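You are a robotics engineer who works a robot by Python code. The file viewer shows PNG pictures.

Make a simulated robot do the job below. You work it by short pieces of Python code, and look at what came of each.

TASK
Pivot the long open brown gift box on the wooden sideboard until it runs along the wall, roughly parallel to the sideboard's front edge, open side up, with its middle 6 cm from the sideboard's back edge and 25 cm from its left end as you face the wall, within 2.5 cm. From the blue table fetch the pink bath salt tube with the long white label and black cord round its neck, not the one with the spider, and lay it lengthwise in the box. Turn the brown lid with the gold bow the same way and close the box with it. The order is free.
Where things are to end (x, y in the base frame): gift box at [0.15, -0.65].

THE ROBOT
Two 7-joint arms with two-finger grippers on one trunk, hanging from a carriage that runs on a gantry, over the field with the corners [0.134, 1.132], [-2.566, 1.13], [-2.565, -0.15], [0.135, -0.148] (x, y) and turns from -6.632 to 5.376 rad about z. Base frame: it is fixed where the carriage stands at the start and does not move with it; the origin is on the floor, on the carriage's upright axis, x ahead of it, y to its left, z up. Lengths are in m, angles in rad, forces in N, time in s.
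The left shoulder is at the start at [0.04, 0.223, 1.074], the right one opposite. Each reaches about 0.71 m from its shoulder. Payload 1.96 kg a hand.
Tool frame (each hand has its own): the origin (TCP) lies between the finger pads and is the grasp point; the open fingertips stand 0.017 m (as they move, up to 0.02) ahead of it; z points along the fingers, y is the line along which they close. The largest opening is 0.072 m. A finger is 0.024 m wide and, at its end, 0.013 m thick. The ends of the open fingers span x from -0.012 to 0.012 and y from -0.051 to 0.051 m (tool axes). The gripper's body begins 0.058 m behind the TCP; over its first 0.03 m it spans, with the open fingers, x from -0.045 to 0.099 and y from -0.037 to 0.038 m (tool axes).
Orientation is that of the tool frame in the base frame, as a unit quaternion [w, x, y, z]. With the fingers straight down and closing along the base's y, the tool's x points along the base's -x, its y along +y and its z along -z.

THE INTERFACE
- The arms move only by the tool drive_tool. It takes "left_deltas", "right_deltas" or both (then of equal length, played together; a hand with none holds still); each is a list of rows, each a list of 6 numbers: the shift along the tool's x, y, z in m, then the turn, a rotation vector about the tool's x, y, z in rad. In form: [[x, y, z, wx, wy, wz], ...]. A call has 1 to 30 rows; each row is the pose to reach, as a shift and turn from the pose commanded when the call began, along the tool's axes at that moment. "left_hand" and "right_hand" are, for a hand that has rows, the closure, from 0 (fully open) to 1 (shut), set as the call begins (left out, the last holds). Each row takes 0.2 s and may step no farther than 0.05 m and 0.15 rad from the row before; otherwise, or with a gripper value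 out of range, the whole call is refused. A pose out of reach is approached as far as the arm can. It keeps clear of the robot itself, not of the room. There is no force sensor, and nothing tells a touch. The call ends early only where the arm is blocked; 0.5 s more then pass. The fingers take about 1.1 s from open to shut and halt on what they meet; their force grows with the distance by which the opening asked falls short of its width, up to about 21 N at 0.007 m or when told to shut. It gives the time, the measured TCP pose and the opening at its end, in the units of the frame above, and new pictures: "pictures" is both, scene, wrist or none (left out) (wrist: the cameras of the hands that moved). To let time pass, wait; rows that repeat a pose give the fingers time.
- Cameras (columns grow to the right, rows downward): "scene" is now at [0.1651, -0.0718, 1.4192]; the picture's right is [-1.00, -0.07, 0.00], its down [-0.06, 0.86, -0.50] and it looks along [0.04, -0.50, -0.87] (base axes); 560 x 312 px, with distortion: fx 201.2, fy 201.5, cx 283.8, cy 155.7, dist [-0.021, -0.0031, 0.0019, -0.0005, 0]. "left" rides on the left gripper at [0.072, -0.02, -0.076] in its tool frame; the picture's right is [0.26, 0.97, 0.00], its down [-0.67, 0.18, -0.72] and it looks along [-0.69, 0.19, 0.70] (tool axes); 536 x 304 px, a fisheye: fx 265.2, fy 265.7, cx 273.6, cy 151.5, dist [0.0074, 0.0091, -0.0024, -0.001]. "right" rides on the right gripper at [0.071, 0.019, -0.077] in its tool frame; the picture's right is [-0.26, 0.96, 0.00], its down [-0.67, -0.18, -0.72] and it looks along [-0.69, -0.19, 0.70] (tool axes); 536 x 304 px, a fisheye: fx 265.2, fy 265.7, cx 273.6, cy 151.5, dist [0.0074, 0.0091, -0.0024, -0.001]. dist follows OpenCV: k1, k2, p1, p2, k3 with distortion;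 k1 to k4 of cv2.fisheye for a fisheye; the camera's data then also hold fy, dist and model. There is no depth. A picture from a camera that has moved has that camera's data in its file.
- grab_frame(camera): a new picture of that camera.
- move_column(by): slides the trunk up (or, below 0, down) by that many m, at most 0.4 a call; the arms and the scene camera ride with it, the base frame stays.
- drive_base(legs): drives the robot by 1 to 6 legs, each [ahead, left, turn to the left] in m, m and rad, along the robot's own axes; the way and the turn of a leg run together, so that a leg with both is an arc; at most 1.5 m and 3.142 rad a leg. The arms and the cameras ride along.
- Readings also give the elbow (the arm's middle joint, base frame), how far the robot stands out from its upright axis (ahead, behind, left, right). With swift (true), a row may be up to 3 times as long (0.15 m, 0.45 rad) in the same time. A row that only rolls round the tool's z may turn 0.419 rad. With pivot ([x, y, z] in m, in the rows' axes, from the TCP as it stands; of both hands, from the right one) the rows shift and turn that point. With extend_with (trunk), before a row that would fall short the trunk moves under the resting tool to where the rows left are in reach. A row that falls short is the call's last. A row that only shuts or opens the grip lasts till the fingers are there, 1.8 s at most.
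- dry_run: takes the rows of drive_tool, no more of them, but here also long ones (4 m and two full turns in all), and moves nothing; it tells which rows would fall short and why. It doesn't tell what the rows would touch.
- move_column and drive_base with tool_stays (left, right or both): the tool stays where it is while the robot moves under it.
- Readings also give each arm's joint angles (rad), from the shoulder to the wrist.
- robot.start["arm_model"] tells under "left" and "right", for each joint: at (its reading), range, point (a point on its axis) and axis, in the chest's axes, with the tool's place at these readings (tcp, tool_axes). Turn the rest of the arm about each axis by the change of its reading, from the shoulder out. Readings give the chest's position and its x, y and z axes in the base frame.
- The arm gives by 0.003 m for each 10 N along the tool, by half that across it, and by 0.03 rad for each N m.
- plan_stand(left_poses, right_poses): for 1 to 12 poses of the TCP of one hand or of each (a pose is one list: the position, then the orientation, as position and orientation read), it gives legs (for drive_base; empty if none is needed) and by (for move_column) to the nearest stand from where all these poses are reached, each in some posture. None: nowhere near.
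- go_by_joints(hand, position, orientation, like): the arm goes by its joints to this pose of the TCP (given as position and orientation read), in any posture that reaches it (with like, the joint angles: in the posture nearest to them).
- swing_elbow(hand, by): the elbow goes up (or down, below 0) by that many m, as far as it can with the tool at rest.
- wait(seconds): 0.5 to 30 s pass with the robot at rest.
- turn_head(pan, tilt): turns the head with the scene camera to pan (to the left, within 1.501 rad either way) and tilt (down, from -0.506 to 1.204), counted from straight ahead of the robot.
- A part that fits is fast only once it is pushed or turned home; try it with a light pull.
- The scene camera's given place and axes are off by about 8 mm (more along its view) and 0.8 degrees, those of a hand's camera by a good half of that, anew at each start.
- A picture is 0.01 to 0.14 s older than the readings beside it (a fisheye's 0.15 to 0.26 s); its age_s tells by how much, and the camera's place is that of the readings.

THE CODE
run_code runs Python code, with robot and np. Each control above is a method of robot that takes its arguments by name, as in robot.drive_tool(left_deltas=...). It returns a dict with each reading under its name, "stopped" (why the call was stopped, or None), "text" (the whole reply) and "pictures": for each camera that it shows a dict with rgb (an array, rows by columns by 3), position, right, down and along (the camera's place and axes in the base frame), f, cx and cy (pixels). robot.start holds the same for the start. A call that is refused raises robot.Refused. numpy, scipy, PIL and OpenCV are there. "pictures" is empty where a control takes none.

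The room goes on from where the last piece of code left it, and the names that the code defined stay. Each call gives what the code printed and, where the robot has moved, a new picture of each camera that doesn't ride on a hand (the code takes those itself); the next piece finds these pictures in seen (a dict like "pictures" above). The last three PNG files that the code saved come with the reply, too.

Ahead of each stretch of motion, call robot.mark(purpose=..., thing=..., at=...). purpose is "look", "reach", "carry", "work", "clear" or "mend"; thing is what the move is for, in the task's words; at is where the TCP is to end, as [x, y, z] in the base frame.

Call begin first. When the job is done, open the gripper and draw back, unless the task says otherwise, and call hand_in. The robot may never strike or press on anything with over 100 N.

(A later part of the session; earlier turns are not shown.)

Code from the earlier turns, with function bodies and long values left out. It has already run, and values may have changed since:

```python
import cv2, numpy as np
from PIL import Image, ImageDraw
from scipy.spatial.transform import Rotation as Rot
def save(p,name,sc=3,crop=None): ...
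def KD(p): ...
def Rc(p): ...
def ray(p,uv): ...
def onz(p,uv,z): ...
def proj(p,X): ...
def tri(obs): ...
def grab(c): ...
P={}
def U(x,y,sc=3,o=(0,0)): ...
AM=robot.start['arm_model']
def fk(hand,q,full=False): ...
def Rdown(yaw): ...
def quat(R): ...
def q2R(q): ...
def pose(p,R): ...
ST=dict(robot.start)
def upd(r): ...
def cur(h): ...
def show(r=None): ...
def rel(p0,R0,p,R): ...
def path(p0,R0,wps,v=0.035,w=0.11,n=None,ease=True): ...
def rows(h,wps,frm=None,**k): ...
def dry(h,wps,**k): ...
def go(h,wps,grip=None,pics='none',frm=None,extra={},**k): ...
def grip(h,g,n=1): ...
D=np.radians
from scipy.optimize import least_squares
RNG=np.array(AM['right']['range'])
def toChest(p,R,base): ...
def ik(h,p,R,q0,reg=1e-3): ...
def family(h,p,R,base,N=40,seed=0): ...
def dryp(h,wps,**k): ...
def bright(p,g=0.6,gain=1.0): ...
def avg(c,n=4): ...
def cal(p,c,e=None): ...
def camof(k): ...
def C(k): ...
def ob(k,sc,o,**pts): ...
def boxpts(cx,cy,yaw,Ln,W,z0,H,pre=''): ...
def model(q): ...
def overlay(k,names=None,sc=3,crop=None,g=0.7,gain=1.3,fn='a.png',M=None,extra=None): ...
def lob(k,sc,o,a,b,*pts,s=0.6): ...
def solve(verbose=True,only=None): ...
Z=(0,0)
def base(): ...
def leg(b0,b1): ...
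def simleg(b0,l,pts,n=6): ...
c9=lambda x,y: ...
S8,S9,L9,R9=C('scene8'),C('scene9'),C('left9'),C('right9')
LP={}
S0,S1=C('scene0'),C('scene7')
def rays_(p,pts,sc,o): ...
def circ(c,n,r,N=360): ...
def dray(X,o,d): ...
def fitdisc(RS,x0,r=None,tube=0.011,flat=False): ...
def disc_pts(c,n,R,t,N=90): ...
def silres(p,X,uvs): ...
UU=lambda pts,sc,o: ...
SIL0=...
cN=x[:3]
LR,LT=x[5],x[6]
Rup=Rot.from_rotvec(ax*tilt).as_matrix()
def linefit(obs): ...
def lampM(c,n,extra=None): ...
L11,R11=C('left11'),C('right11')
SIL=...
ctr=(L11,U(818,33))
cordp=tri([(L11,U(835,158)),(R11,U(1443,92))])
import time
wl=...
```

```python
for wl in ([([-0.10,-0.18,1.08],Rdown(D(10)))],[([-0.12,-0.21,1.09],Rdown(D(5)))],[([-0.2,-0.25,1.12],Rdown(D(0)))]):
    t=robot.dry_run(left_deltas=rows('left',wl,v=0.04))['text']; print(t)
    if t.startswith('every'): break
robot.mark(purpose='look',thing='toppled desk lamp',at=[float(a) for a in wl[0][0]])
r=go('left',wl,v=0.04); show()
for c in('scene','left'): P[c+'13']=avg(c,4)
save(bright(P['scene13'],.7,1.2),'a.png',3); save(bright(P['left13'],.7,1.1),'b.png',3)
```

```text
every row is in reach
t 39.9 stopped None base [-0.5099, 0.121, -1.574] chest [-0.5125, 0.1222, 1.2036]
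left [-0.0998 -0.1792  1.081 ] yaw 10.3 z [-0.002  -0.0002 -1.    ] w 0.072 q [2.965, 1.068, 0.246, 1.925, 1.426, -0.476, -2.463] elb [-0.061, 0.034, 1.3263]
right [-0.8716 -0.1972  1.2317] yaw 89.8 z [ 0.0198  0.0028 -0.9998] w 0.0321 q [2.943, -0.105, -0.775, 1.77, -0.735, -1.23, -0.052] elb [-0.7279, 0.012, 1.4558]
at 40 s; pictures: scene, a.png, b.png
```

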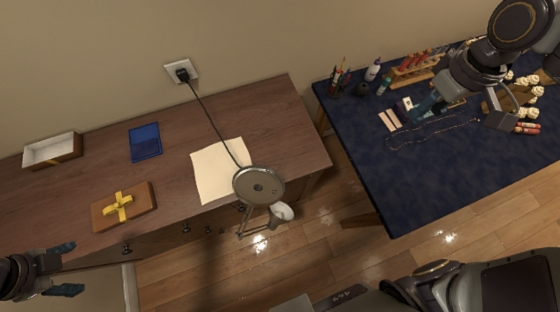

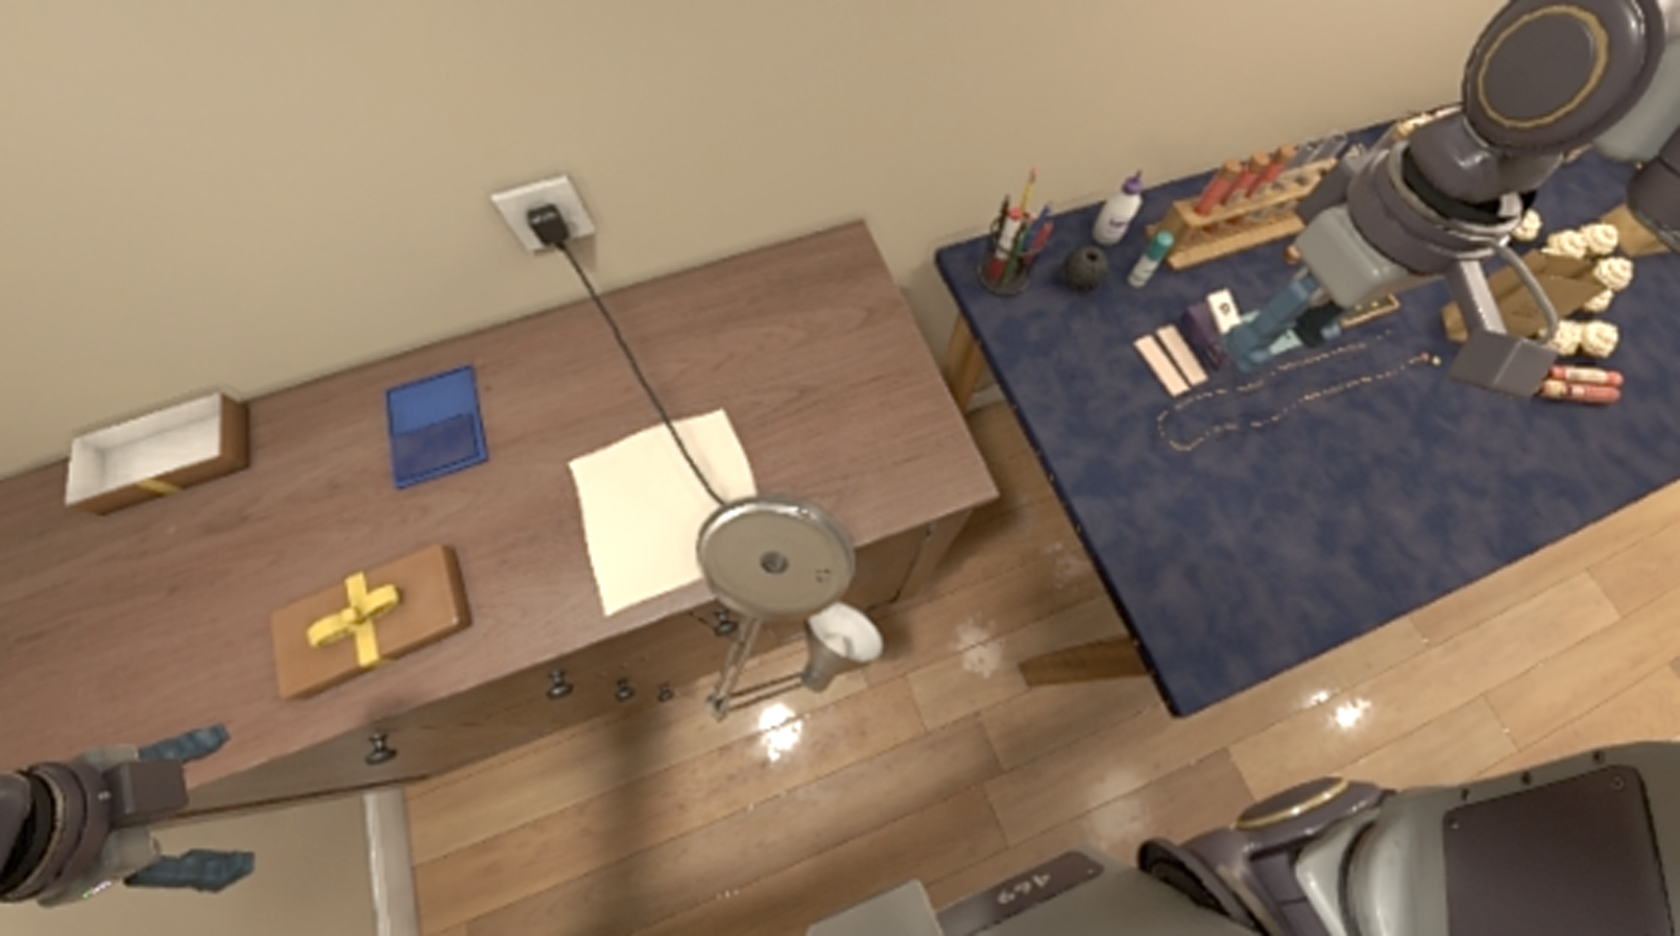

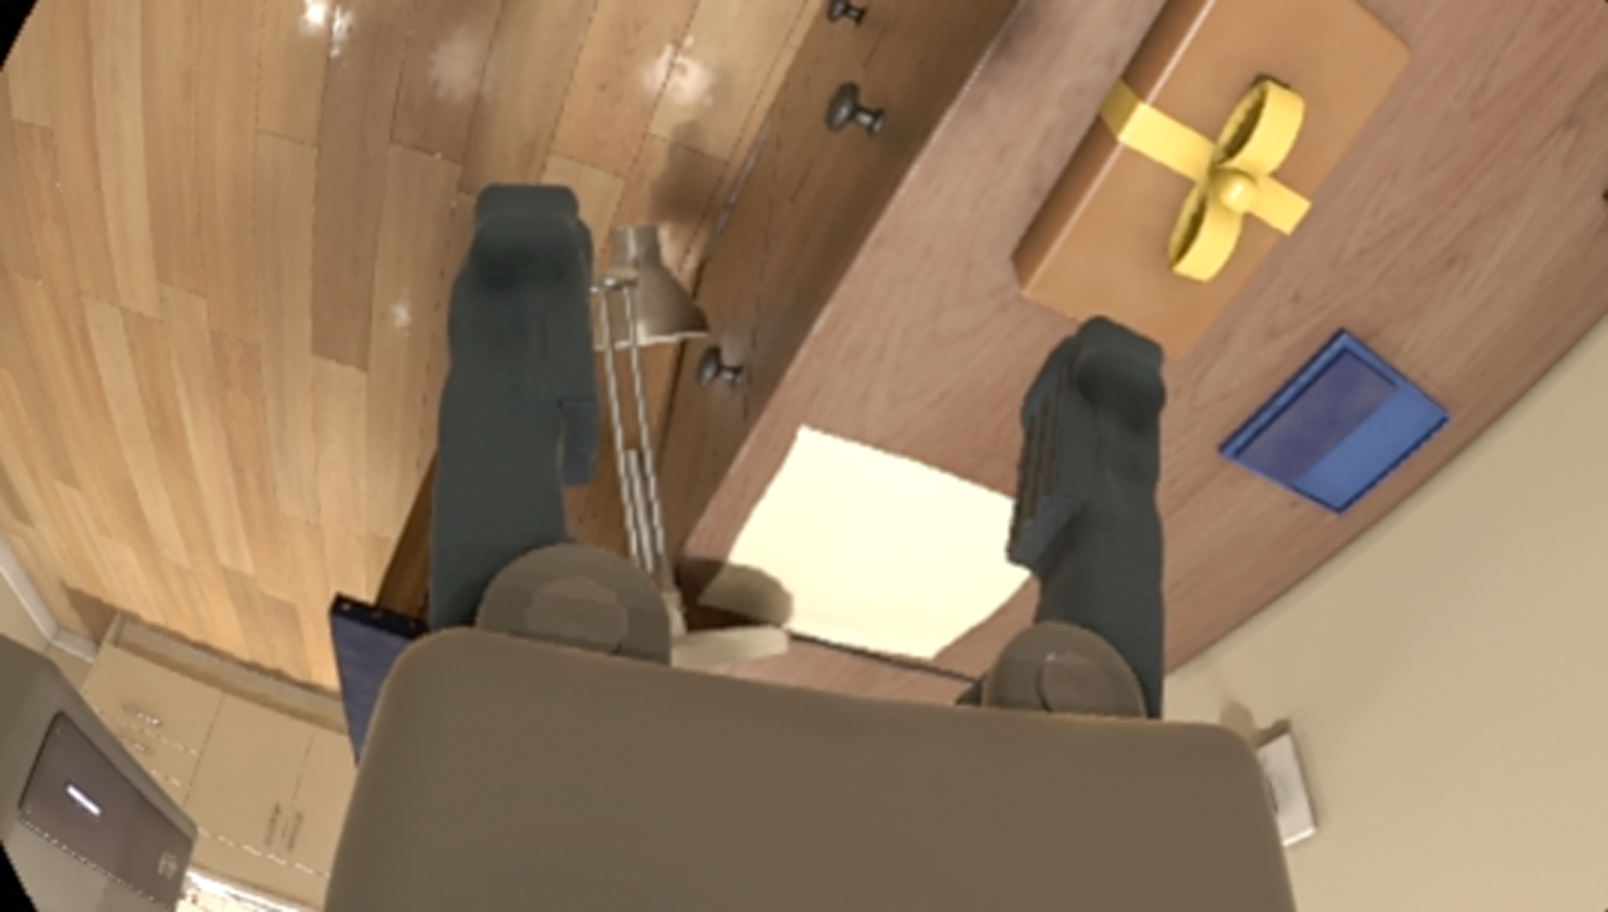

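```python
P['scene13']=avg('scene',8); P['left13']=avg('left',8)
save(bright(P['scene13'],.7,1.2),'a.png',12,(220,155,305,250))
save(bright(P['left13'],.7,1.2),'b.png',7,(170,60,290,235))
save(bright(P['scene10'],.8,1.1),'c.png',12,(235,155,345,265))
```

```text
at 40 s; pictures: a.png, b.png, c.png
```

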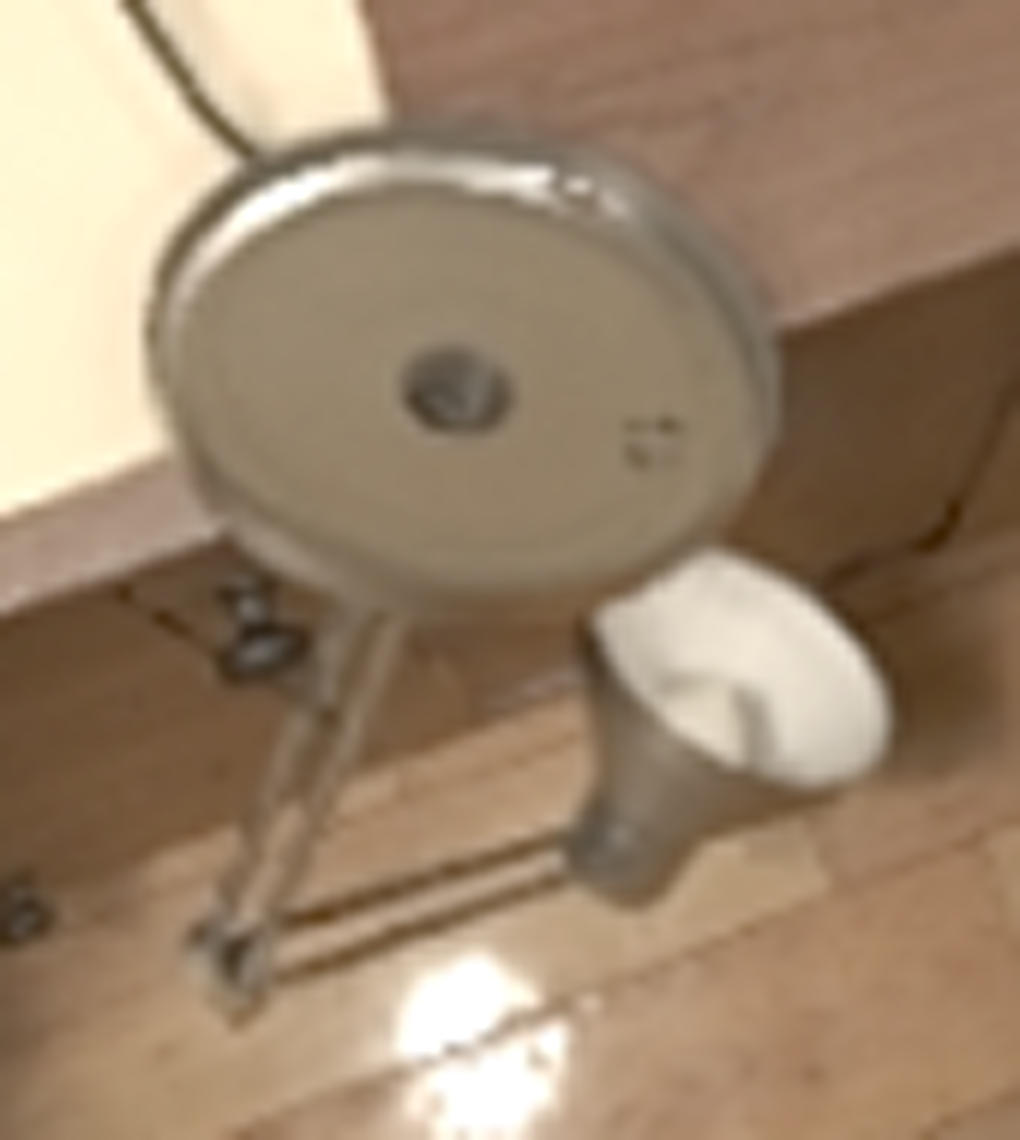

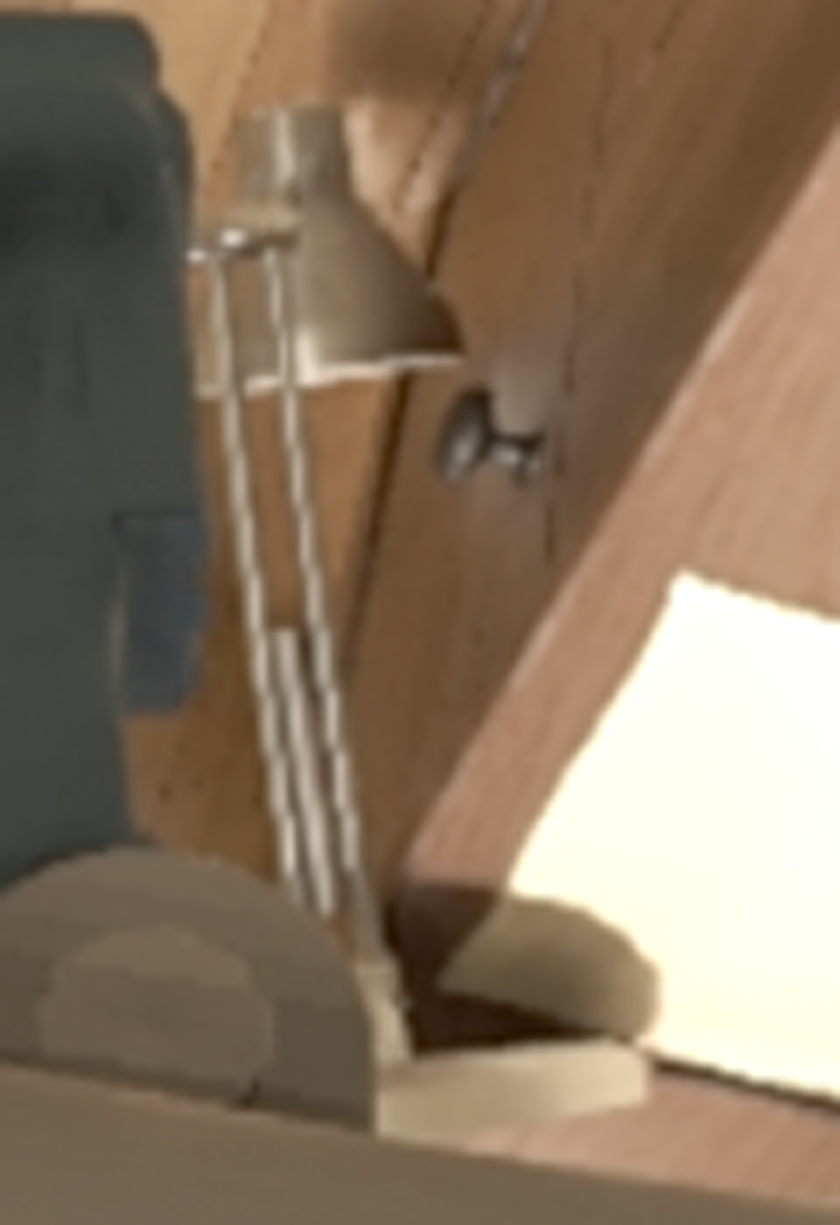

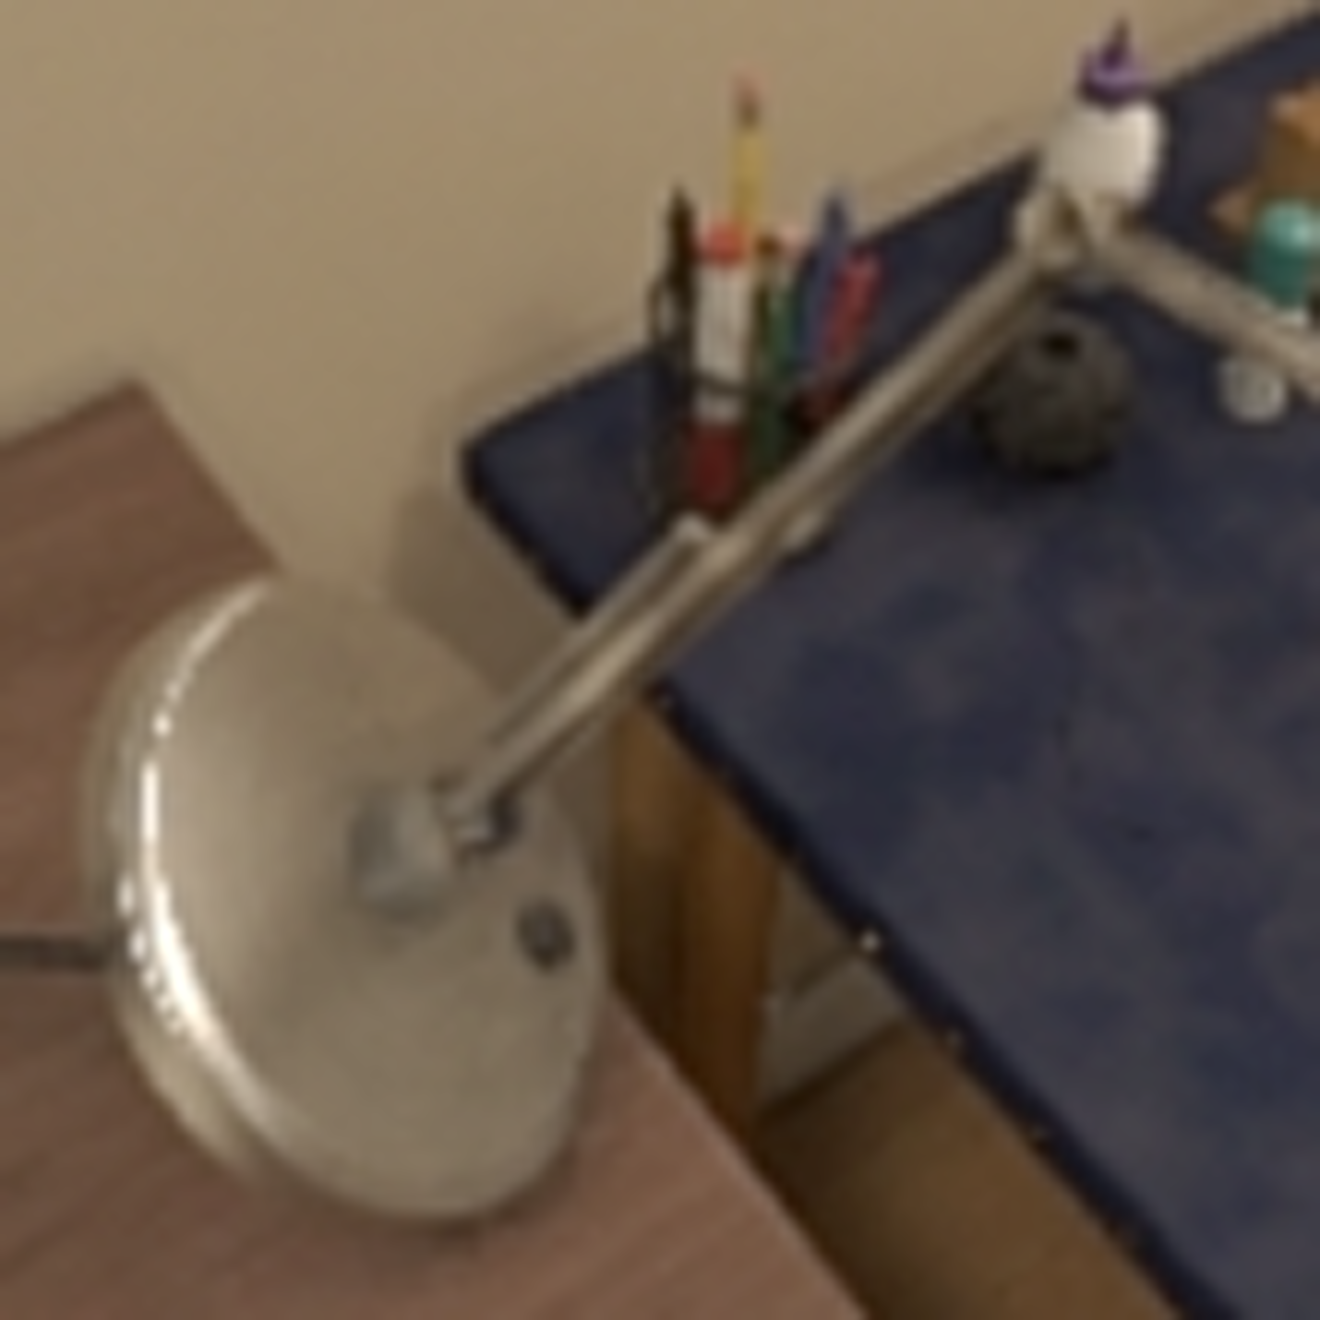

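```python
SH=dict(R=0.085,t=0.012,hf=0.045,ye=-0.05,he=0.273,yn=0.16,hn=0.41,s=0.012,yt=0.18,ht=0.445,ym=0.22,hm=0.34,rm=0.065,xs=-0.044,ys=0.031,zs=0.02,xc=0.088,yc=0.,zc=0.008)
def lamp_local(q):
    A=np.array; L=dict(c=A([0,0,0.]),foot=A([0,0,q['hf']]),elbow=A([0,q['ye'],q['he']]),neck=A([0,q['yn'],q['hn']]),top=A([0,q['yt'],q['ht']]),mouth=A([0,q['ym'],q['hm']]),
      switch=A([q['xs'],q['ys'],q['zs']]),cord=A([q['xc'],q['yc'],q['zc']]))
    for n in('foot','elbow','neck'): L[n+'+']=L[n]+[q['s'],0,0]; L[n+'-']=L[n]-[q['s'],0,0]
    t=np.linspace(0,2*np.pi,72,endpoint=False); ring=lambda r,z:np.c_[r*np.cos(t),r*np.sin(t),0*t+z]
    L['disc']=np.vstack([ring(q['R'],0),ring(q['R'],q['t']),ring(q['R']-0.008,q['t']+0.004)])
    a=L['mouth']-L['top']; a/=np.linalg.norm(a); b=np.cross(a,[1,0,0])
    L['rim']=L['mouth']+q['rm']*(np.outer(np.cos(t),[1,0,0])+np.outer(np.sin(t),b))
    return L
def lamp_world(q,c,R): return {k:c+v@R.T for k,v in lamp_local(q).items()}
def lres(W,obs):
    r=[]
    for o in obs:
        kind,p=o[0],o[1]
        if kind=='p': r.append((proj(p,W[o[2]])[0]-o[3])*(o[4] if len(o)>4 else 1))
        elif kind=='s': r.append(silres(p,W[o[2]],o[3]))
        else:
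            n=np.cross(W[o[2]]-p['position'],W[o[3]]-p['position']); n/=np.linalg.norm(n); r.append(p['f']*ray(p,o[4])@n)
    return np.concatenate(r)
S13,L13,R10,S10=C('scene13'),C('left13'),C('right10'),C('scene10')
a13=lambda *v:UU(v,12,(220,155)); b13=lambda *v:UU(v,7,(170,60)); u3=lambda *v:UU(v,3,Z); a7=lambda *v:UU(v,10,(440,50)); a8=lambda *v:UU(v,5,(70,50)); a9=lambda *v:UU(v,6,(225,130))
OH=[('s',S13,'disc',a13((150,330),(175,240),(260,160),(400,125),(560,150),(690,230),(770,340),(775,420),(730,520),(480,622),(340,595),(230,520),(175,430))),
 ('p',S13,'elbow',a13((232,962))[0]),('l',S13,'elbow+','neck+',a13((300,915),(555,842))),('l',S13,'elbow-','neck-',a13((290,975),(560,885))),
 ('l',S13,'elbow+','foot+',a13((235,890))),('l',S13,'elbow-','foot-',a13((268,915),(395,625))),('p',S13,'top',a13((628,868))[0],0.5),
 ('s',S13,'rim',a13((710,550),(820,595),(888,700),(850,778),(760,775),(660,710),(595,615))),('p',S13,'cord',a13((258,162))[0],0.5),
 ('p',L13,'elbow',b13((243,243))[0]),('l',L13,'elbow-','foot-',b13((222,290),(290,880))),('l',L13,'elbow+','foot+',b13((275,275),(355,870))),
 ('p',L13,'top',b13((290,108))[0],0.5),('s',L13,'rim',b13((465,355))),('s',L13,'disc',b13((648,1050),(648,1095),(500,1122),(590,1038))),('p',L13,'cord',b13((652,1056))[0],0.5),
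 ('s',L11,'disc',u3((681,5),(690,60),(730,112),(790,148),(850,158),(900,145),(935,100),(942,55),(930,5))),
 ('s',R11,'disc',u3((1283,5),(1305,50),(1360,85),(1420,92),(1480,78),(1530,40),(1551,3))),('p',L11,'cord',U(835,158),0.5),('p',R11,'cord',U(1443,92),0.5)]
OT=[('s',S8,'disc',a8((88,715),(110,675),(160,638),(230,612),(400,630),(460,670),(487,715),(470,770),(410,820),(340,848),(270,855),(200,838),(130,795),(97,755))),
 ('s',S9,'disc',a9((190,402),(130,425),(95,500),(102,580),(135,660),(200,715),(280,732),(335,690),(362,620),(260,425))),
 ('s',L9,'disc',u3((385,222),(340,245),(310,295),(300,350),(312,430),(345,485),(385,505),(425,490),(452,270),(425,235))),
 ('s',R9,'disc',u3((1085,340),(1130,308),(1185,297),(1250,308),(1310,355),(1350,430),(1352,490),(1320,555),(1270,592),(1210,604),(1180,598))),
 ('p',S8,'switch',U(458,551)),('p',S9,'switch',c9(332,586)),('p',L9,'switch',U(328,290)),('p',R9,'switch',U(1105,400)),
 ('p',S8,'foot',U(405,552),.3),('p',S9,'foot',c9(285,530),.3),('p',L9,'foot',U(312,365),.3),('p',R9,'foot',U(1165,487),.3),
 ('p',S8,'elbow',U(400,276),.5),('p',S9,'elbow',c9(612,208),.5),('p',S8,'top',U(800,212),.3),('p',S9,'top',c9(1430,575),.3),
 ('p',S8,'cord',U(325,655),.5),('p',S9,'cord',c9(108,585),.5),('p',R9,'cord',U(1360,490),.5),
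 ('l',R10,'elbow+','neck+',u3((150,30),(530,455),(870,765))),('l',R10,'elbow-','neck-',u3((128,95),(500,490))),('l',R9,'elbow+','neck+',u3((20,230),(440,605))),
 ('s',S9,'rim',a9((958,690),(1040,820),(1170,970),(1320,1060))),('s',S8,'rim',a8((818,375),(880,415),(970,430),(1060,420),(1103,385)))]
OO=[('s',S1,'disc',SIL0),('p',S1,'switch',a7((707,815))[0]),('p',S1,'cord',a7((290,665))[0],.5),('l',S1,'foot+','elbow+',a7((650,608),(1195,85))),('l',S1,'foot-','elbow-',a7((665,655),(1195,160))),
 ('p',S0,'switch',U(1608,401))]
RH0=np.array([[0.48,-0.85,-0.22],[-0.82,-0.35,-0.45],[0.32,0.37,-0.87]]).T; RH0=Rot.from_matrix(RH0)
RT0=Rot.from_matrix(Rup.T)
nm=list(SH); sh0=np.array([SH[n] for n in nm])
def unpack(x):
    q=dict(zip(nm,x[15:]))
    return q,(x[:3],(Rot.from_rotvec(x[3:6])*RH0).as_matrix()),(x[6:9],(Rot.from_rotvec(x[9:12])*RT0).as_matrix()),(np.r_[x[12:14],0.841],Rot.from_euler('z',x[14]).as_matrix())
def f(x):
    q,H,T,O=unpack(x)
    return np.concatenate([lres(lamp_world(q,*H),OH),lres(lamp_world(q,*T),OT),lres(lamp_world(q,*O),OO),(x[15:]-sh0)/0.03])
x0=np.r_[-0.524,-0.264,0.8975,0,0,0,cN,0,0,0,-0.711,-0.607,D(-20),sh0]
s=least_squares(f,x0,x_scale=0.01,loss='soft_l1',f_scale=1.0)
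SH,LH,LTT,LO=unpack(s.x); sd=np.sqrt(np.diag(np.linalg.pinv(s.jac.T@s.jac)))
print({k:round(float(v),4) for k,v in SH.items()}); print('rms',np.sqrt((s.fun**2).mean()),np.abs(s.fun).max())
print('hang',LH[0],LH[1].T); print('orig',LO[0],'heading',90+np.degrees(s.x[14]),'+-',np.degrees(sd[14]),sd[12:14])
WH=lamp_world(SH,*LH)
for k,v in WH.items():
    if v.ndim==1: print(k,v)
d=WH['disc']; on=d[d[:,1]<-0.25]; print('lowest rim',on[on[:,2].argmin()],'rim ymin',WH['rim'][WH['rim'][:,1].argmin()],'cord len',np.linalg.norm(WH['cord']-LP['plug']))
def drawlamp(k,W,sc,crop,fn,lines=(),g=.7,gain=1.2):
    p=C(k); im=bright(p,g,gain); o=(0,0)
    if crop is not None: im=im[crop[1]:crop[3],crop[0]:crop[2]]; o=crop[:2]
    im=Image.fromarray(cv2.resize(im,None,fx=sc,fy=sc,interpolation=cv2.INTER_CUBIC)); d=ImageDraw.Draw(im)
    def pl(X,col):
        X=np.array(X); X=X[(X-p['position'])@p['along']>0.005]
        if len(X)>1:
            uv=(proj(p,X)-o+.5)*sc-.5; d.line([tuple(a) for a in np.clip(uv,-9000,9000)],fill=col,width=1)
    seg=lambda a,b:np.linspace(a,b,20)
    if W is not None:
        for sg in'+-': pl(seg(W['foot'+sg],W['elbow'+sg]),(255,0,0)); pl(seg(W['neck'+sg],W['elbow'+sg]),(255,0,0))
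        pl(W['disc'][:72],(0,255,0)); pl(W['rim'],(0,255,0)); pl(seg(W['top'],W['mouth']),(0,255,255))
    for a,b in lines: pl(seg(np.array(a),np.array(b)),(255,0,255))
    im.save(fn)
drawlamp('scene13',WH,10,(220,155,305,250),'a.png'); drawlamp('left13',WH,6,(170,60,290,235),'b.png'); drawlamp('scene7',lamp_world(SH,*LO),8,(440,50,560,160),'c.png')
```

```text
{'R': 0.0849, 't': 0.0087, 'hf': 0.0463, 'ye': -0.0513, 'he': 0.2733, 'yn': 0.1584, 'hn': 0.4125, 's': 0.0111, 'yt': 0.1721, 'ht': 0.4509, 'ym': 0.2157, 'hm': 0.3399, 'rm': 0.0695, 'xs': -0.0445, 'ys': 0.0321, 'zs': 0.0189, 'xc': 0.0901, 'yc': -0.0042, 'zc': 0.0069}
rms 0.7435581622192705 2.7137568701982957
hang [-0.5235 -0.2629  0.8972] [[ 0.4205 -0.8832 -0.2075]
 [-0.831  -0.2831 -0.4788]
 [ 0.3642  0.3738 -0.853 ]]
orig [-0.7094 -0.6046  0.841 ] heading 71.44832909942328 +- 4.6472294801206075 [0.0023 0.0019]
c [-0.5235 -0.2629  0.8972]
foot [-0.5066 -0.2457  0.8577]
elbow [-0.3813 -0.1463  0.6886]
neck [-0.5049 -0.1536  0.4695]
top [-0.5023 -0.1431  0.4301]
mouth [-0.579  -0.197   0.5039]
switch [-0.562  -0.2257  0.8749]
cord [-0.4796 -0.3387  0.8746]
foot+ [-0.502  -0.2555  0.8554]
foot- [-0.5113 -0.2358  0.86  ]
elbow+ [-0.3767 -0.1561  0.6863]
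elbow- [-0.386  -0.1365  0.6909]
neck+ [-0.5002 -0.1634  0.4672]
neck- [-0.5095 -0.1438  0.4718]
lowest rim [-0.5692 -0.3132  0.8455] rim ymin [-0.5579 -0.2589  0.4806] cord len 0.37034807708921347
at 40 s; pictures: a.png, b.png, c.png
```

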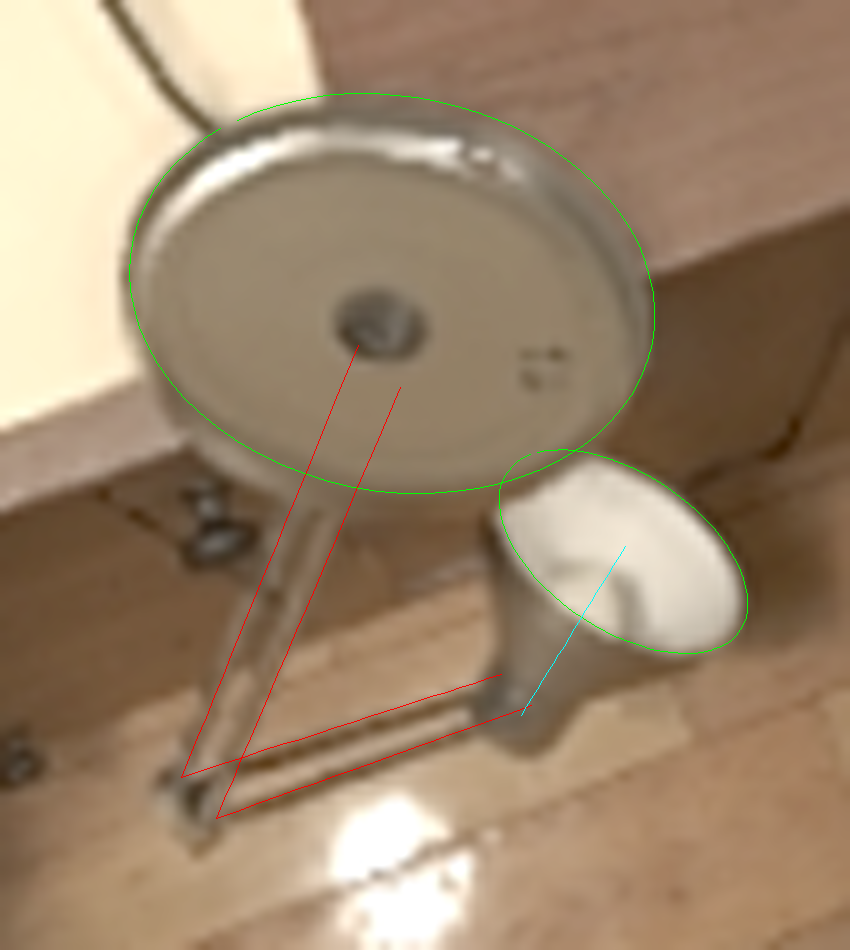

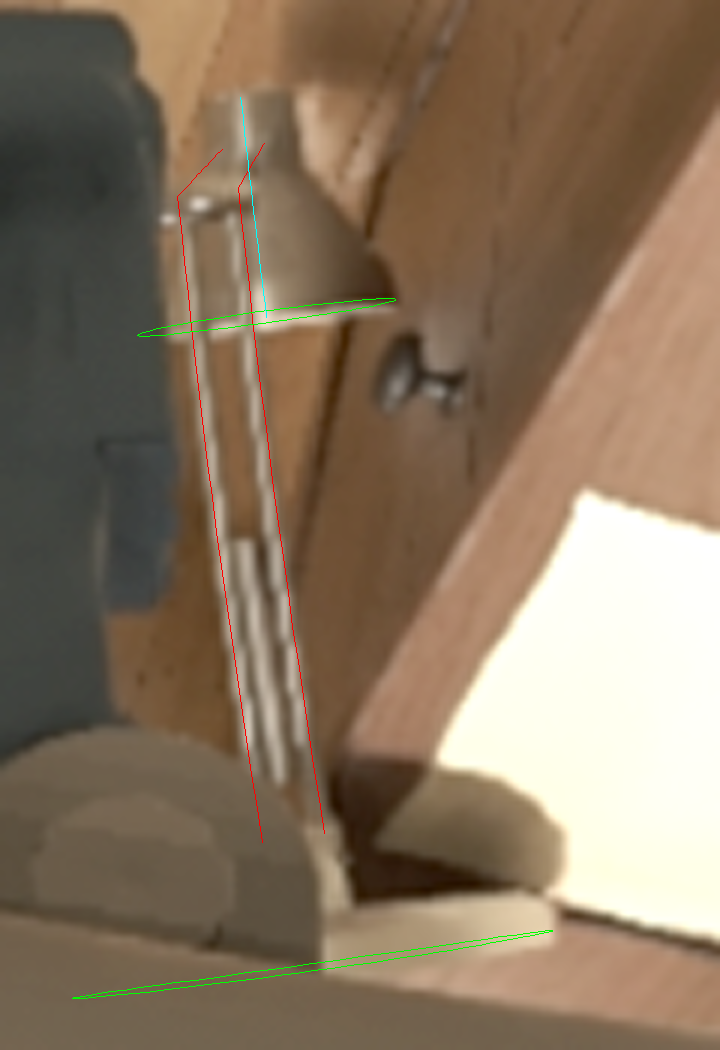

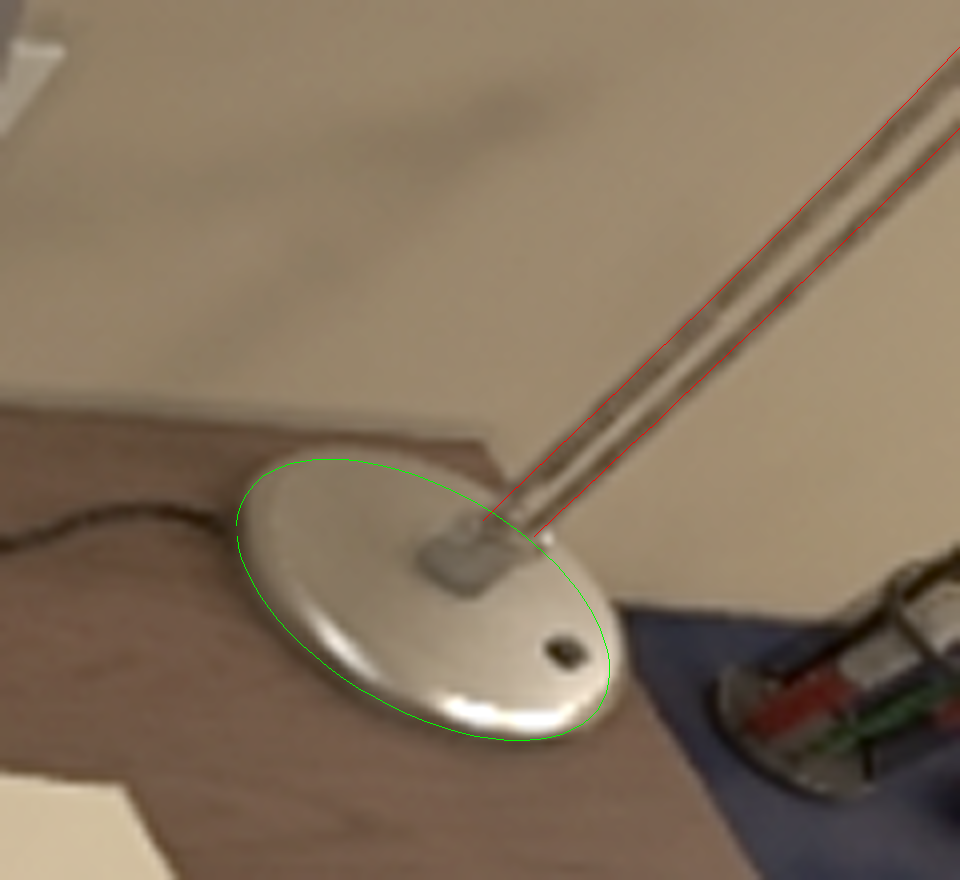

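```python
print('table front-left',onz(S13,U(1180,712),0.748), tri([(S13,U(1180,712)),(L13,U(335,597))]))
print('table front edge',onz(S13,[U(1680,483)],0.748),'back',onz(S13,[U(937,252)],0.748))
print('far corner',onz(C('scene9'),[U(1648,458)],0.748))
print('knob',tri([(S13,U(724,625)),(L13,U(715,368))]))
print('knob2',tri([(S13,U(558,686)),(L13,U(845,108))]))
for uv in((0,635),(195,830),(180,905),(100,720),(20,800),(62,712)):
    d=ray(L13,U(*uv))[0]; o=L13['position']
    print(uv,[ (o+d*(y-o[1])/d[1]).round(3) for y in(0.0,0.02,0.04)])
print('paper',onz(S13,u3((568,463),(723,409),(606,614)),0.843))
print('tubes',onz(S13,u3((1545,390),(1620,395),(1550,373),(1620,378)),0.76))
S12=C('scene12')
save(bright(P['scene13'],.8,1.0),'a.png',10,(470,60,560,150))
```

```text
table front-left [[-0.9181  0.0637  0.748 ]] (array([-0.9334,  0.0684,  0.717 ]), [np.float64(0.44233615742761556), np.float64(0.4014554301257657)])
table front edge [[-1.816   0.0718  0.748 ]] back [[-0.9125 -0.6825  0.748 ]]
far corner [[-2.5283  0.0589  0.748 ]]
knob (array([-0.4173, -0.2398,  0.7054]), [np.float64(0.39287120082487725), np.float64(0.6958647812811981)])
knob2 (array([-0.1932, -0.2379,  0.7032]), [np.float64(0.11428769505335669), np.float64(0.23203997233116136)])
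(0, 635) [array([-0.26 ,  0.   ,  1.106]), array([-0.29 ,  0.02 ,  1.098]), array([-0.319,  0.04 ,  1.09 ])]
(195, 830) [array([-0.52 ,  0.   ,  1.096]), array([-0.584,  0.02 ,  1.087]), array([-0.648,  0.04 ,  1.079])]
(180, 905) [array([-0.533,  0.   ,  1.14 ]), array([-0.599,  0.02 ,  1.137]), array([-0.665,  0.04 ,  1.134])]
(100, 720) [array([-0.35 ,  0.   ,  1.095]), array([-0.392,  0.02 ,  1.086]), array([-0.433,  0.04 ,  1.077])]
(20, 800) [array([-0.314,  0.   ,  1.141]), array([-0.35 ,  0.02 ,  1.138]), array([-0.387,  0.04 ,  1.135])]
(62, 712) [array([-0.318,  0.   ,  1.106]), array([-0.355,  0.02 ,  1.098]), array([-0.393,  0.04 ,  1.09 ])]
paper [[-0.31   -0.4676  0.843 ]
 [-0.5098 -0.4733  0.843 ]
 [-0.3158 -0.2714  0.843 ]]
tubes [[-1.6974 -0.1278  0.76  ]
 [-1.8169 -0.0778  0.76  ]
 [-1.729  -0.1485  0.76  ]
 [-1.842  -0.1009  0.76  ]]
at 40 s; pictures: a.png
```

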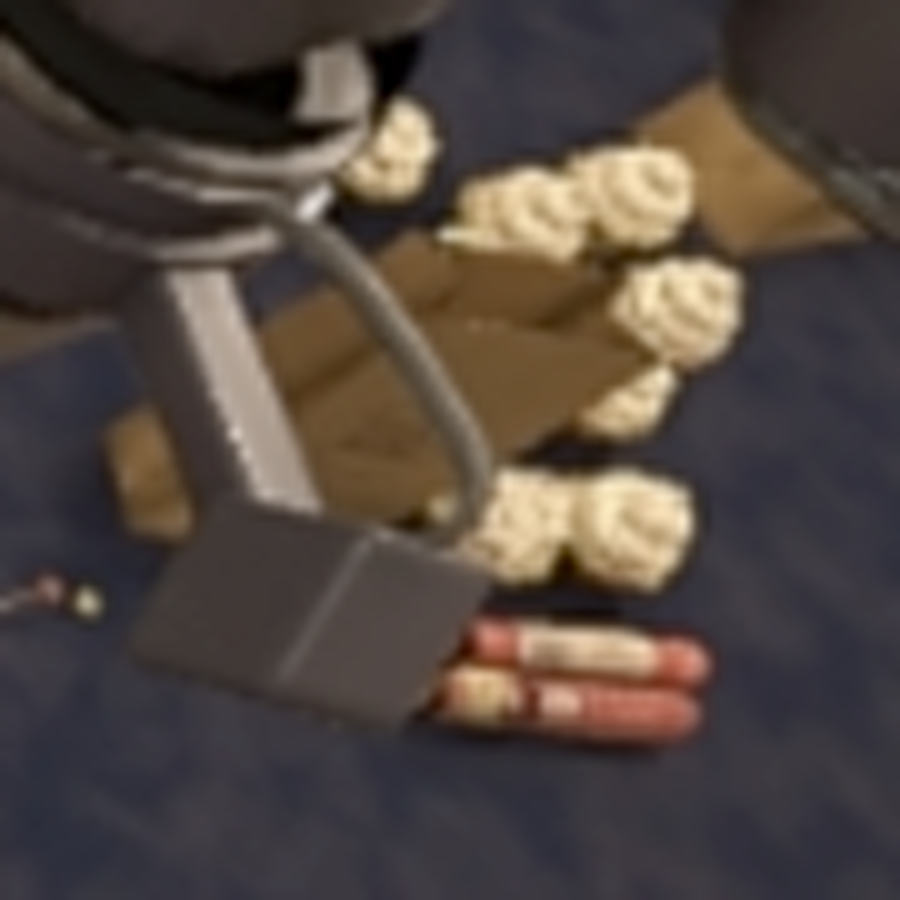

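```python
ZT=0.842
LL=lamp_local(SH); pole=(LL['elbow']-LL['foot']); pole/=np.linalg.norm(pole)
def griplocal(back=0.05,dx=0.007):
    g=LL['elbow']-back*pole+[dx,0,0]; z=np.array([1.,0,0]); return g,np.array([pole,np.cross(z,pole),z]).T
def lampR(psi,tilt,roll=0):
    # heading psi of the lamp's y; tilt forward; roll about the horizontal heading axis
    return (Rot.from_euler('z',psi-np.pi/2)*Rot.from_euler('y',roll)*Rot.from_euler('x',-tilt)).as_matrix()
e=Rot.from_matrix(LH[1]).as_euler('ZYX'); psi0,roll0,tilt0=e[0]+np.pi/2,e[1],-e[2]; print(np.degrees([psi0,roll0,tilt0]))
def flip_path(c0,R0,psi1,N=31,push=0.02):
    e=Rot.from_matrix(R0).as_euler('ZYX'); ps0,ro0,ti0=e[0]+np.pi/2,e[1],-e[2]
    out=[]; c=c0.copy(); Rp=R0; dl=LL['disc']; z0=(c0+dl@R0.T)[:,2].min()
    for t in np.linspace(0,1,N):
        ti=ti0*(1-t); u=np.clip(t/0.35,0,1); w=np.clip((t-0.08)/0.55,0,1)
        R=lampR(ps0+(psi1-ps0)*w,ti,ro0*(1-u))
        Rm=(Rp+R)/2; zz=(dl@Rm.T)[:,2]; wt=np.exp(-(zz-zz.min())/0.0005); k=(dl*wt[:,None]).sum(0)/wt.sum()
        c=c+Rp@k-R@k
        if 0.25<t<=0.55: c=c+np.array([-0.5,-0.87,0])*push/(0.3*(N-1))
        c[2]+=(z0+(ZT-z0)*u)-(c+dl@R.T)[:,2].min(); Rp=R; out.append((c.copy(),R))
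    return out
FP=flip_path(*LH,D(50)); g,Rgl=griplocal()
for c,R in FP[::3]:
    W=lamp_world(SH,c,R); d=W['disc']; print(c,'low',d[d[:,2].argmin()],'tcp',c+R@g,'mouth',W['mouth'],'cord %.3f'%np.linalg.norm(W['cord']-LP['plug']),'ymin %.3f'%W['rim'][:,1].min())
```

```text
[ 25.4582  11.9762 150.6928]
[-0.5235 -0.2629  0.8972] low [-0.5692 -0.3132  0.8455] tcp [-0.4053 -0.1738  0.7235] mouth [-0.579  -0.197   0.5039] cord 0.370 ymin -0.259
[-0.5374 -0.2678  0.9107] low [-0.5833 -0.2961  0.8445] tcp [-0.3766 -0.1739  0.7788] mouth [-0.4886 -0.1783  0.5212] cord 0.364 ymin -0.240
[-0.5571 -0.2714  0.9211] low [-0.5874 -0.2899  0.8435] tcp [-0.3736 -0.1617  0.8413] mouth [-0.4163 -0.1501  0.564 ] cord 0.365 ymin -0.209
[-0.5807 -0.2815  0.9266] low [-0.5938 -0.2877  0.8425] tcp [-0.3916 -0.1556  0.9053] mouth [-0.3654 -0.1183  0.6281] cord 0.363 ymin -0.175
[-0.6034 -0.2986  0.927 ] low [-0.5971 -0.2934  0.842 ] tcp [-0.426  -0.1603  0.9656] mouth [-0.3432 -0.0823  0.7088] cord 0.358 ymin -0.138
[-0.6225 -0.3198  0.9242] low [-0.6071 -0.3048  0.842 ] tcp [-0.4692 -0.1805  1.0199] mouth [-0.3475 -0.0525  0.8014] cord 0.349 ymin -0.110
[-0.6359 -0.3383  0.9157] low [-0.6081 -0.3067  0.842 ] tcp [-0.5151 -0.2116  1.062 ] mouth [-0.3703 -0.0364  0.8969] cord 0.343 ymin -0.098
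[-0.6465 -0.3525  0.9023] low [-0.6081 -0.3067  0.842 ] tcp [-0.557  -0.2567  1.089 ] mouth [-0.3938 -0.0513  0.9887] cord 0.338 ymin -0.117
[-0.6552 -0.3629  0.8846] low [-0.608  -0.3066  0.842 ] tcp [-0.5998 -0.3077  1.099 ] mouth [-0.4256 -0.0892  1.0703] cord 0.337 ymin -0.158
[-0.6607 -0.3694  0.8641] low [-0.608  -0.3066  0.842 ] tcp [-0.6428 -0.3589  1.0913] mouth [-0.47   -0.1421  1.1362] cord 0.340 ymin -0.211
[-0.6625 -0.3716  0.842 ] low [-0.5975 -0.4262  0.842 ] tcp [-0.6831 -0.4069  1.0665] mouth [-0.5239 -0.2063  1.1819] cord 0.345 ymin -0.273
at 40 s; pictures: none, as the robot has not moved
```

```python
def fkf(h,q):
    m=AMn[h]; R=np.eye(3); t=np.zeros(3); pts=np.zeros((7,3)); axs=np.zeros((7,3))
    for i in range(7):
        pts[i]=R@m['p'][i]+t; axs[i]=R@m['a'][i]; d=q[i]-m['at'][i]; K=m['K'][i]
        Ri=np.eye(3)+np.sin(d)*K+(1-np.cos(d))*m['K2'][i]; t=R@(m['p'][i]-Ri@m['p'][i])+t; R=R@Ri
    return R@m['tcp']+t,R@m['A'],pts,axs
AMn={}
for h in AM:
    m=AM[h]; a=np.array(m['axis']); a/=np.linalg.norm(a,axis=1,keepdims=True); K=np.array([[[0,-v[2],v[1]],[v[2],0,-v[0]],[-v[1],v[0],0]] for v in a])
    AMn[h]=dict(p=np.array(m['point']),a=a,K=K,K2=K@K,at=np.array(m['at']),tcp=np.array(m['tcp']),A=Rot.from_matrix(np.array(m['tool_axes']).T).as_matrix())
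MID=RNG.mean(1); HALF=(RNG[:,1]-RNG[:,0])/2
def rv(R):
    w=np.array([R[2,1]-R[1,2],R[0,2]-R[2,0],R[1,0]-R[0,1]])/2; s=np.linalg.norm(w); c=(np.trace(R)-1)/2
    return w if s<1e-9 else w/s*np.arctan2(s,c)
def ikd(h,p,R,q,it=25,ns=0.15):
    q=q.copy()
    for k in range(it):
        t,A,pts,axs=fkf(h,q); e=np.r_[p-t,0.3*rv(R@A.T)]
        J=np.vstack([np.cross(axs,t-pts).T,0.3*axs.T]); Jp=J.T@np.linalg.inv(J@J.T+1e-4*np.eye(6))
        u=(q-MID)/HALF; dq=Jp@e+(np.eye(7)-Jp@J)@(-ns*u**7)*(k<it-6); n=np.abs(dq).max()
        q=np.clip(q+dq*min(1,0.4/max(n,1e-9)),RNG[:,0],RNG[:,1])
    t,A,_,_=fkf(h,q); return q,np.linalg.norm(np.r_[p-t,0.3*rv(R@A.T)])
def arm_spheres(h,q,b,hand=True):
    t,A,pts,_=fkf(h,q); S=[]
    for a,c,r in((pts[1],pts[3],0.055),(pts[3],pts[4],0.055),(pts[4],pts[5],0.045)):
        S+=[np.r_[x,r] for x in np.linspace(a,c,6)]
    if hand:
        sy=0.02 if h=='right' else -0.02
        for v,r in(((0,0,-.14),.045),((0,0,-.09),.05),((.075,sy,-.08),.03),((0,.035,-.03),.018),((0,-.035,-.03),.018),((0,.04,.005),.014),((0,-.04,.005),.014)): S.append(np.r_[t+A@v,r])
    S=np.array(S); S[:,:3]=S[:,:3]@Rot.from_euler('z',b[2]).as_matrix().T+[b[0],b[1],b[3]]; return S
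def trunk_spheres(b):
    S=np.array([[x,y,z,0.075] for x in(-0.02,0.04) for y in(-0.12,-0.04,0.04,0.12) for z in(-0.05,0.05,0.15)]+[[0.1,0,0.35,0.13],[0,0,0.5,0.1]])
    S[:,:3]=S[:,:3]@Rot.from_euler('z',b[2]).as_matrix().T+[b[0],b[1],b[3]]; return S
BOXES={'sideboard':([-0.797,-0.71,0],[0.405,-0.225,0.843]),'table':([-2.54,-0.69,0],[-0.915,0.07,0.75]),'wall':([-4,-2,0],[2,-0.715,3]),'wall2':([0.49,-2,0],[2,3,3]),
 'stuff':([-2.54,-0.69,0.7],[-0.95,-0.42,0.95])}
def boxclr(S,names=None):
    o={}
    for n,(lo,hi) in BOXES.items():
        if names and n not in names: continue
        o[n]=(np.linalg.norm(np.maximum(np.maximum(np.array(lo)-S[:,:3],S[:,:3]-hi),0),axis=1)-S[:,3]).min()
    return o
def lamp_spheres(c,R,pole_too=True):
    L=LL; S=[np.r_[x,0.018] for x in np.linspace(L['elbow'],L['neck'],10)]+[np.r_[x,0.014] for x in L['disc'][:72:4]*0.9+[0,0,.01]]
    S+=[np.r_[L['top']+(L['mouth']-L['top'])*u,r] for u,r in((0.1,.028),(0.4,.035),(0.7,.05))]+[np.r_[x,0.015] for x in L['rim'][::4]]
    if pole_too: S+=[np.r_[x,0.018] for x in np.linspace(L['foot'],L['elbow'],10)]
    S=np.array(S); S[:,:3]=c+S[:,:3]@R.T; return S
def sclr(A,B): return (np.linalg.norm(A[:,None,:3]-B[None,:,:3],axis=2)-A[:,None,3]-B[None,:,3]).min()
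def follow(h,poses,b,q0):
    qs=[];q=q0
    for i,(p,R) in enumerate(poses):
        pc,Rc_=toChest(p,R,b); q,e=ikd(h,pc,Rc_,q,it=40 if i==0 else 14)
        if e>0.003: return qs,False
        qs.append(q)
    return np.array(qs),True
def margin(qs): return np.minimum(np.array(qs)-RNG[:,0],RNG[:,1]-np.array(qs)).min(0)
TP=[(c+R@g,R@Rgl) for c,R in FP[::2]]; TP=[(TP[0][0]-0.09*TP[0][1][:,2],TP[0][1])]+TP
LS=[lamp_spheres(*FP[0])]+[lamp_spheres(c,R) for c,R in FP[::2]]
qL=np.array(ST['left_joint angles']); res=[]; t0=time.time(); rs=np.random.RandomState(0)
for it in range(260):
    b=(rs.uniform(-0.9,-0.45),rs.uniform(0.0,0.4),D(rs.uniform(-100,-10)),rs.uniform(0.95,1.2))
    for q0 in([0.3,0.3,0,1.2,0,0.3,1.5],[0.3,0.3,0,1.2,0,0.3,-1.5]):
        qs,ok=follow('right',TP,b,np.array(q0,float))
        if not ok: continue
        ca=min(sclr(arm_spheres('right',q,b,False),L) for q,L in zip(qs,LS)); cb=min(min(boxclr(arm_spheres('right',q,b,False)).values()) for q in qs)
        T=trunk_spheres(b); AL=arm_spheres('left',qL,b); ct=min(sclr(T,L) for L in LS); cl=min(sclr(AL,L) for L in LS)
        cs=min(sclr(arm_spheres('right',q,b)[3:],T) for q in qs)
        res.append((min(margin(qs).min()/4,ca,cb,ct,cl,cs),b,margin(qs),(ca,cb,ct,cl,cs),qs))
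res.sort(key=lambda a:-a[0]); print(time.time()-t0,len(res))
for r_ in res[:8]: print(round(r_[0],3),np.round(r_[1],2),r_[2].round(2),np.round(r_[3],2))
print(res[0][4].round(2))
```

```text
6.306304931640625 29
0.053 [-0.49  0.31 -1.22  0.97] [1.13 0.75 0.36 0.22 0.23 0.98 0.5 ] [0.1  0.12 0.17 0.26 0.05]
0.05 [-0.46  0.32 -1.02  1.15] [1.25 0.78 0.73 0.2  0.2  1.19 1.04] [0.1  0.16 0.17 0.35 0.06]
0.048 [-0.47  0.29 -1.35  1.  ] [1.24 0.71 0.51 0.23 0.27 1.1  0.71] [0.1  0.11 0.15 0.22 0.05]
0.045 [-0.55  0.34 -0.97  1.  ] [1.16 0.8  0.41 0.2  0.18 0.96 0.55] [0.1  0.11 0.21 0.33 0.05]
0.041 [-0.5   0.31 -1.18  1.11] [1.45 0.67 0.72 0.25 0.23 1.33 1.09] [0.1  0.16 0.18 0.28 0.04]
0.03 [-0.48  0.32 -0.76  1.17] [0.97 0.46 0.48 0.12 0.13 1.49 0.24] [0.1  0.15 0.16 0.39 0.06]
0.03 [-0.56  0.25 -1.37  0.99] [0.76 0.13 1.2  0.32 0.55 0.25 1.04] [0.08 0.12 0.13 0.13 0.03]
0.023 [-0.74  0.37 -0.64  0.96] [0.32 0.13 1.29 0.57 0.09 0.98 1.25] [0.1  0.16 0.31 0.42 0.03]
[[ 0.24  0.43  1.9   2.14 -1.24  0.63 -2.5 ]
 [ 0.5   0.42  1.89  1.77 -0.93  0.72 -2.03]
 [ 0.58  0.35  1.88  1.77 -0.98  0.77 -1.93]
 [ 0.64  0.36  1.88  1.86 -0.99  0.83 -1.8 ]
 [ 0.7   0.39  1.89  1.98 -0.97  0.89 -1.66]
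 [ 0.76  0.47  1.93  2.11 -0.87  0.96 -1.42]
 [ 0.83  0.63  2.02  2.23 -0.58  1.02 -0.97]
 [ 0.97  0.83  2.2   2.3   0.09  1.01 -0.13]
 [ 1.24  1.01  2.18  2.29  0.45  0.81  0.51]
 [ 1.45  1.16  2.08  2.22  0.48  0.55  0.8 ]
 [ 1.6   1.25  1.99  2.11  0.46  0.3   0.99]
 [ 1.71  1.28  1.92  1.95  0.46  0.1   1.12]
 [ 1.78  1.26  1.85  1.76  0.46 -0.05  1.24]
 [ 1.82  1.23  1.8   1.56  0.45 -0.2   1.35]
 [ 1.84  1.17  1.75  1.33  0.44 -0.36  1.44]
 [ 1.84  1.08  1.71  1.05  0.43 -0.53  1.53]
 [ 1.83  0.94  1.66  0.68  0.43 -0.75  1.62]]
at 40 s; pictures: none, as the robot has not moved
```

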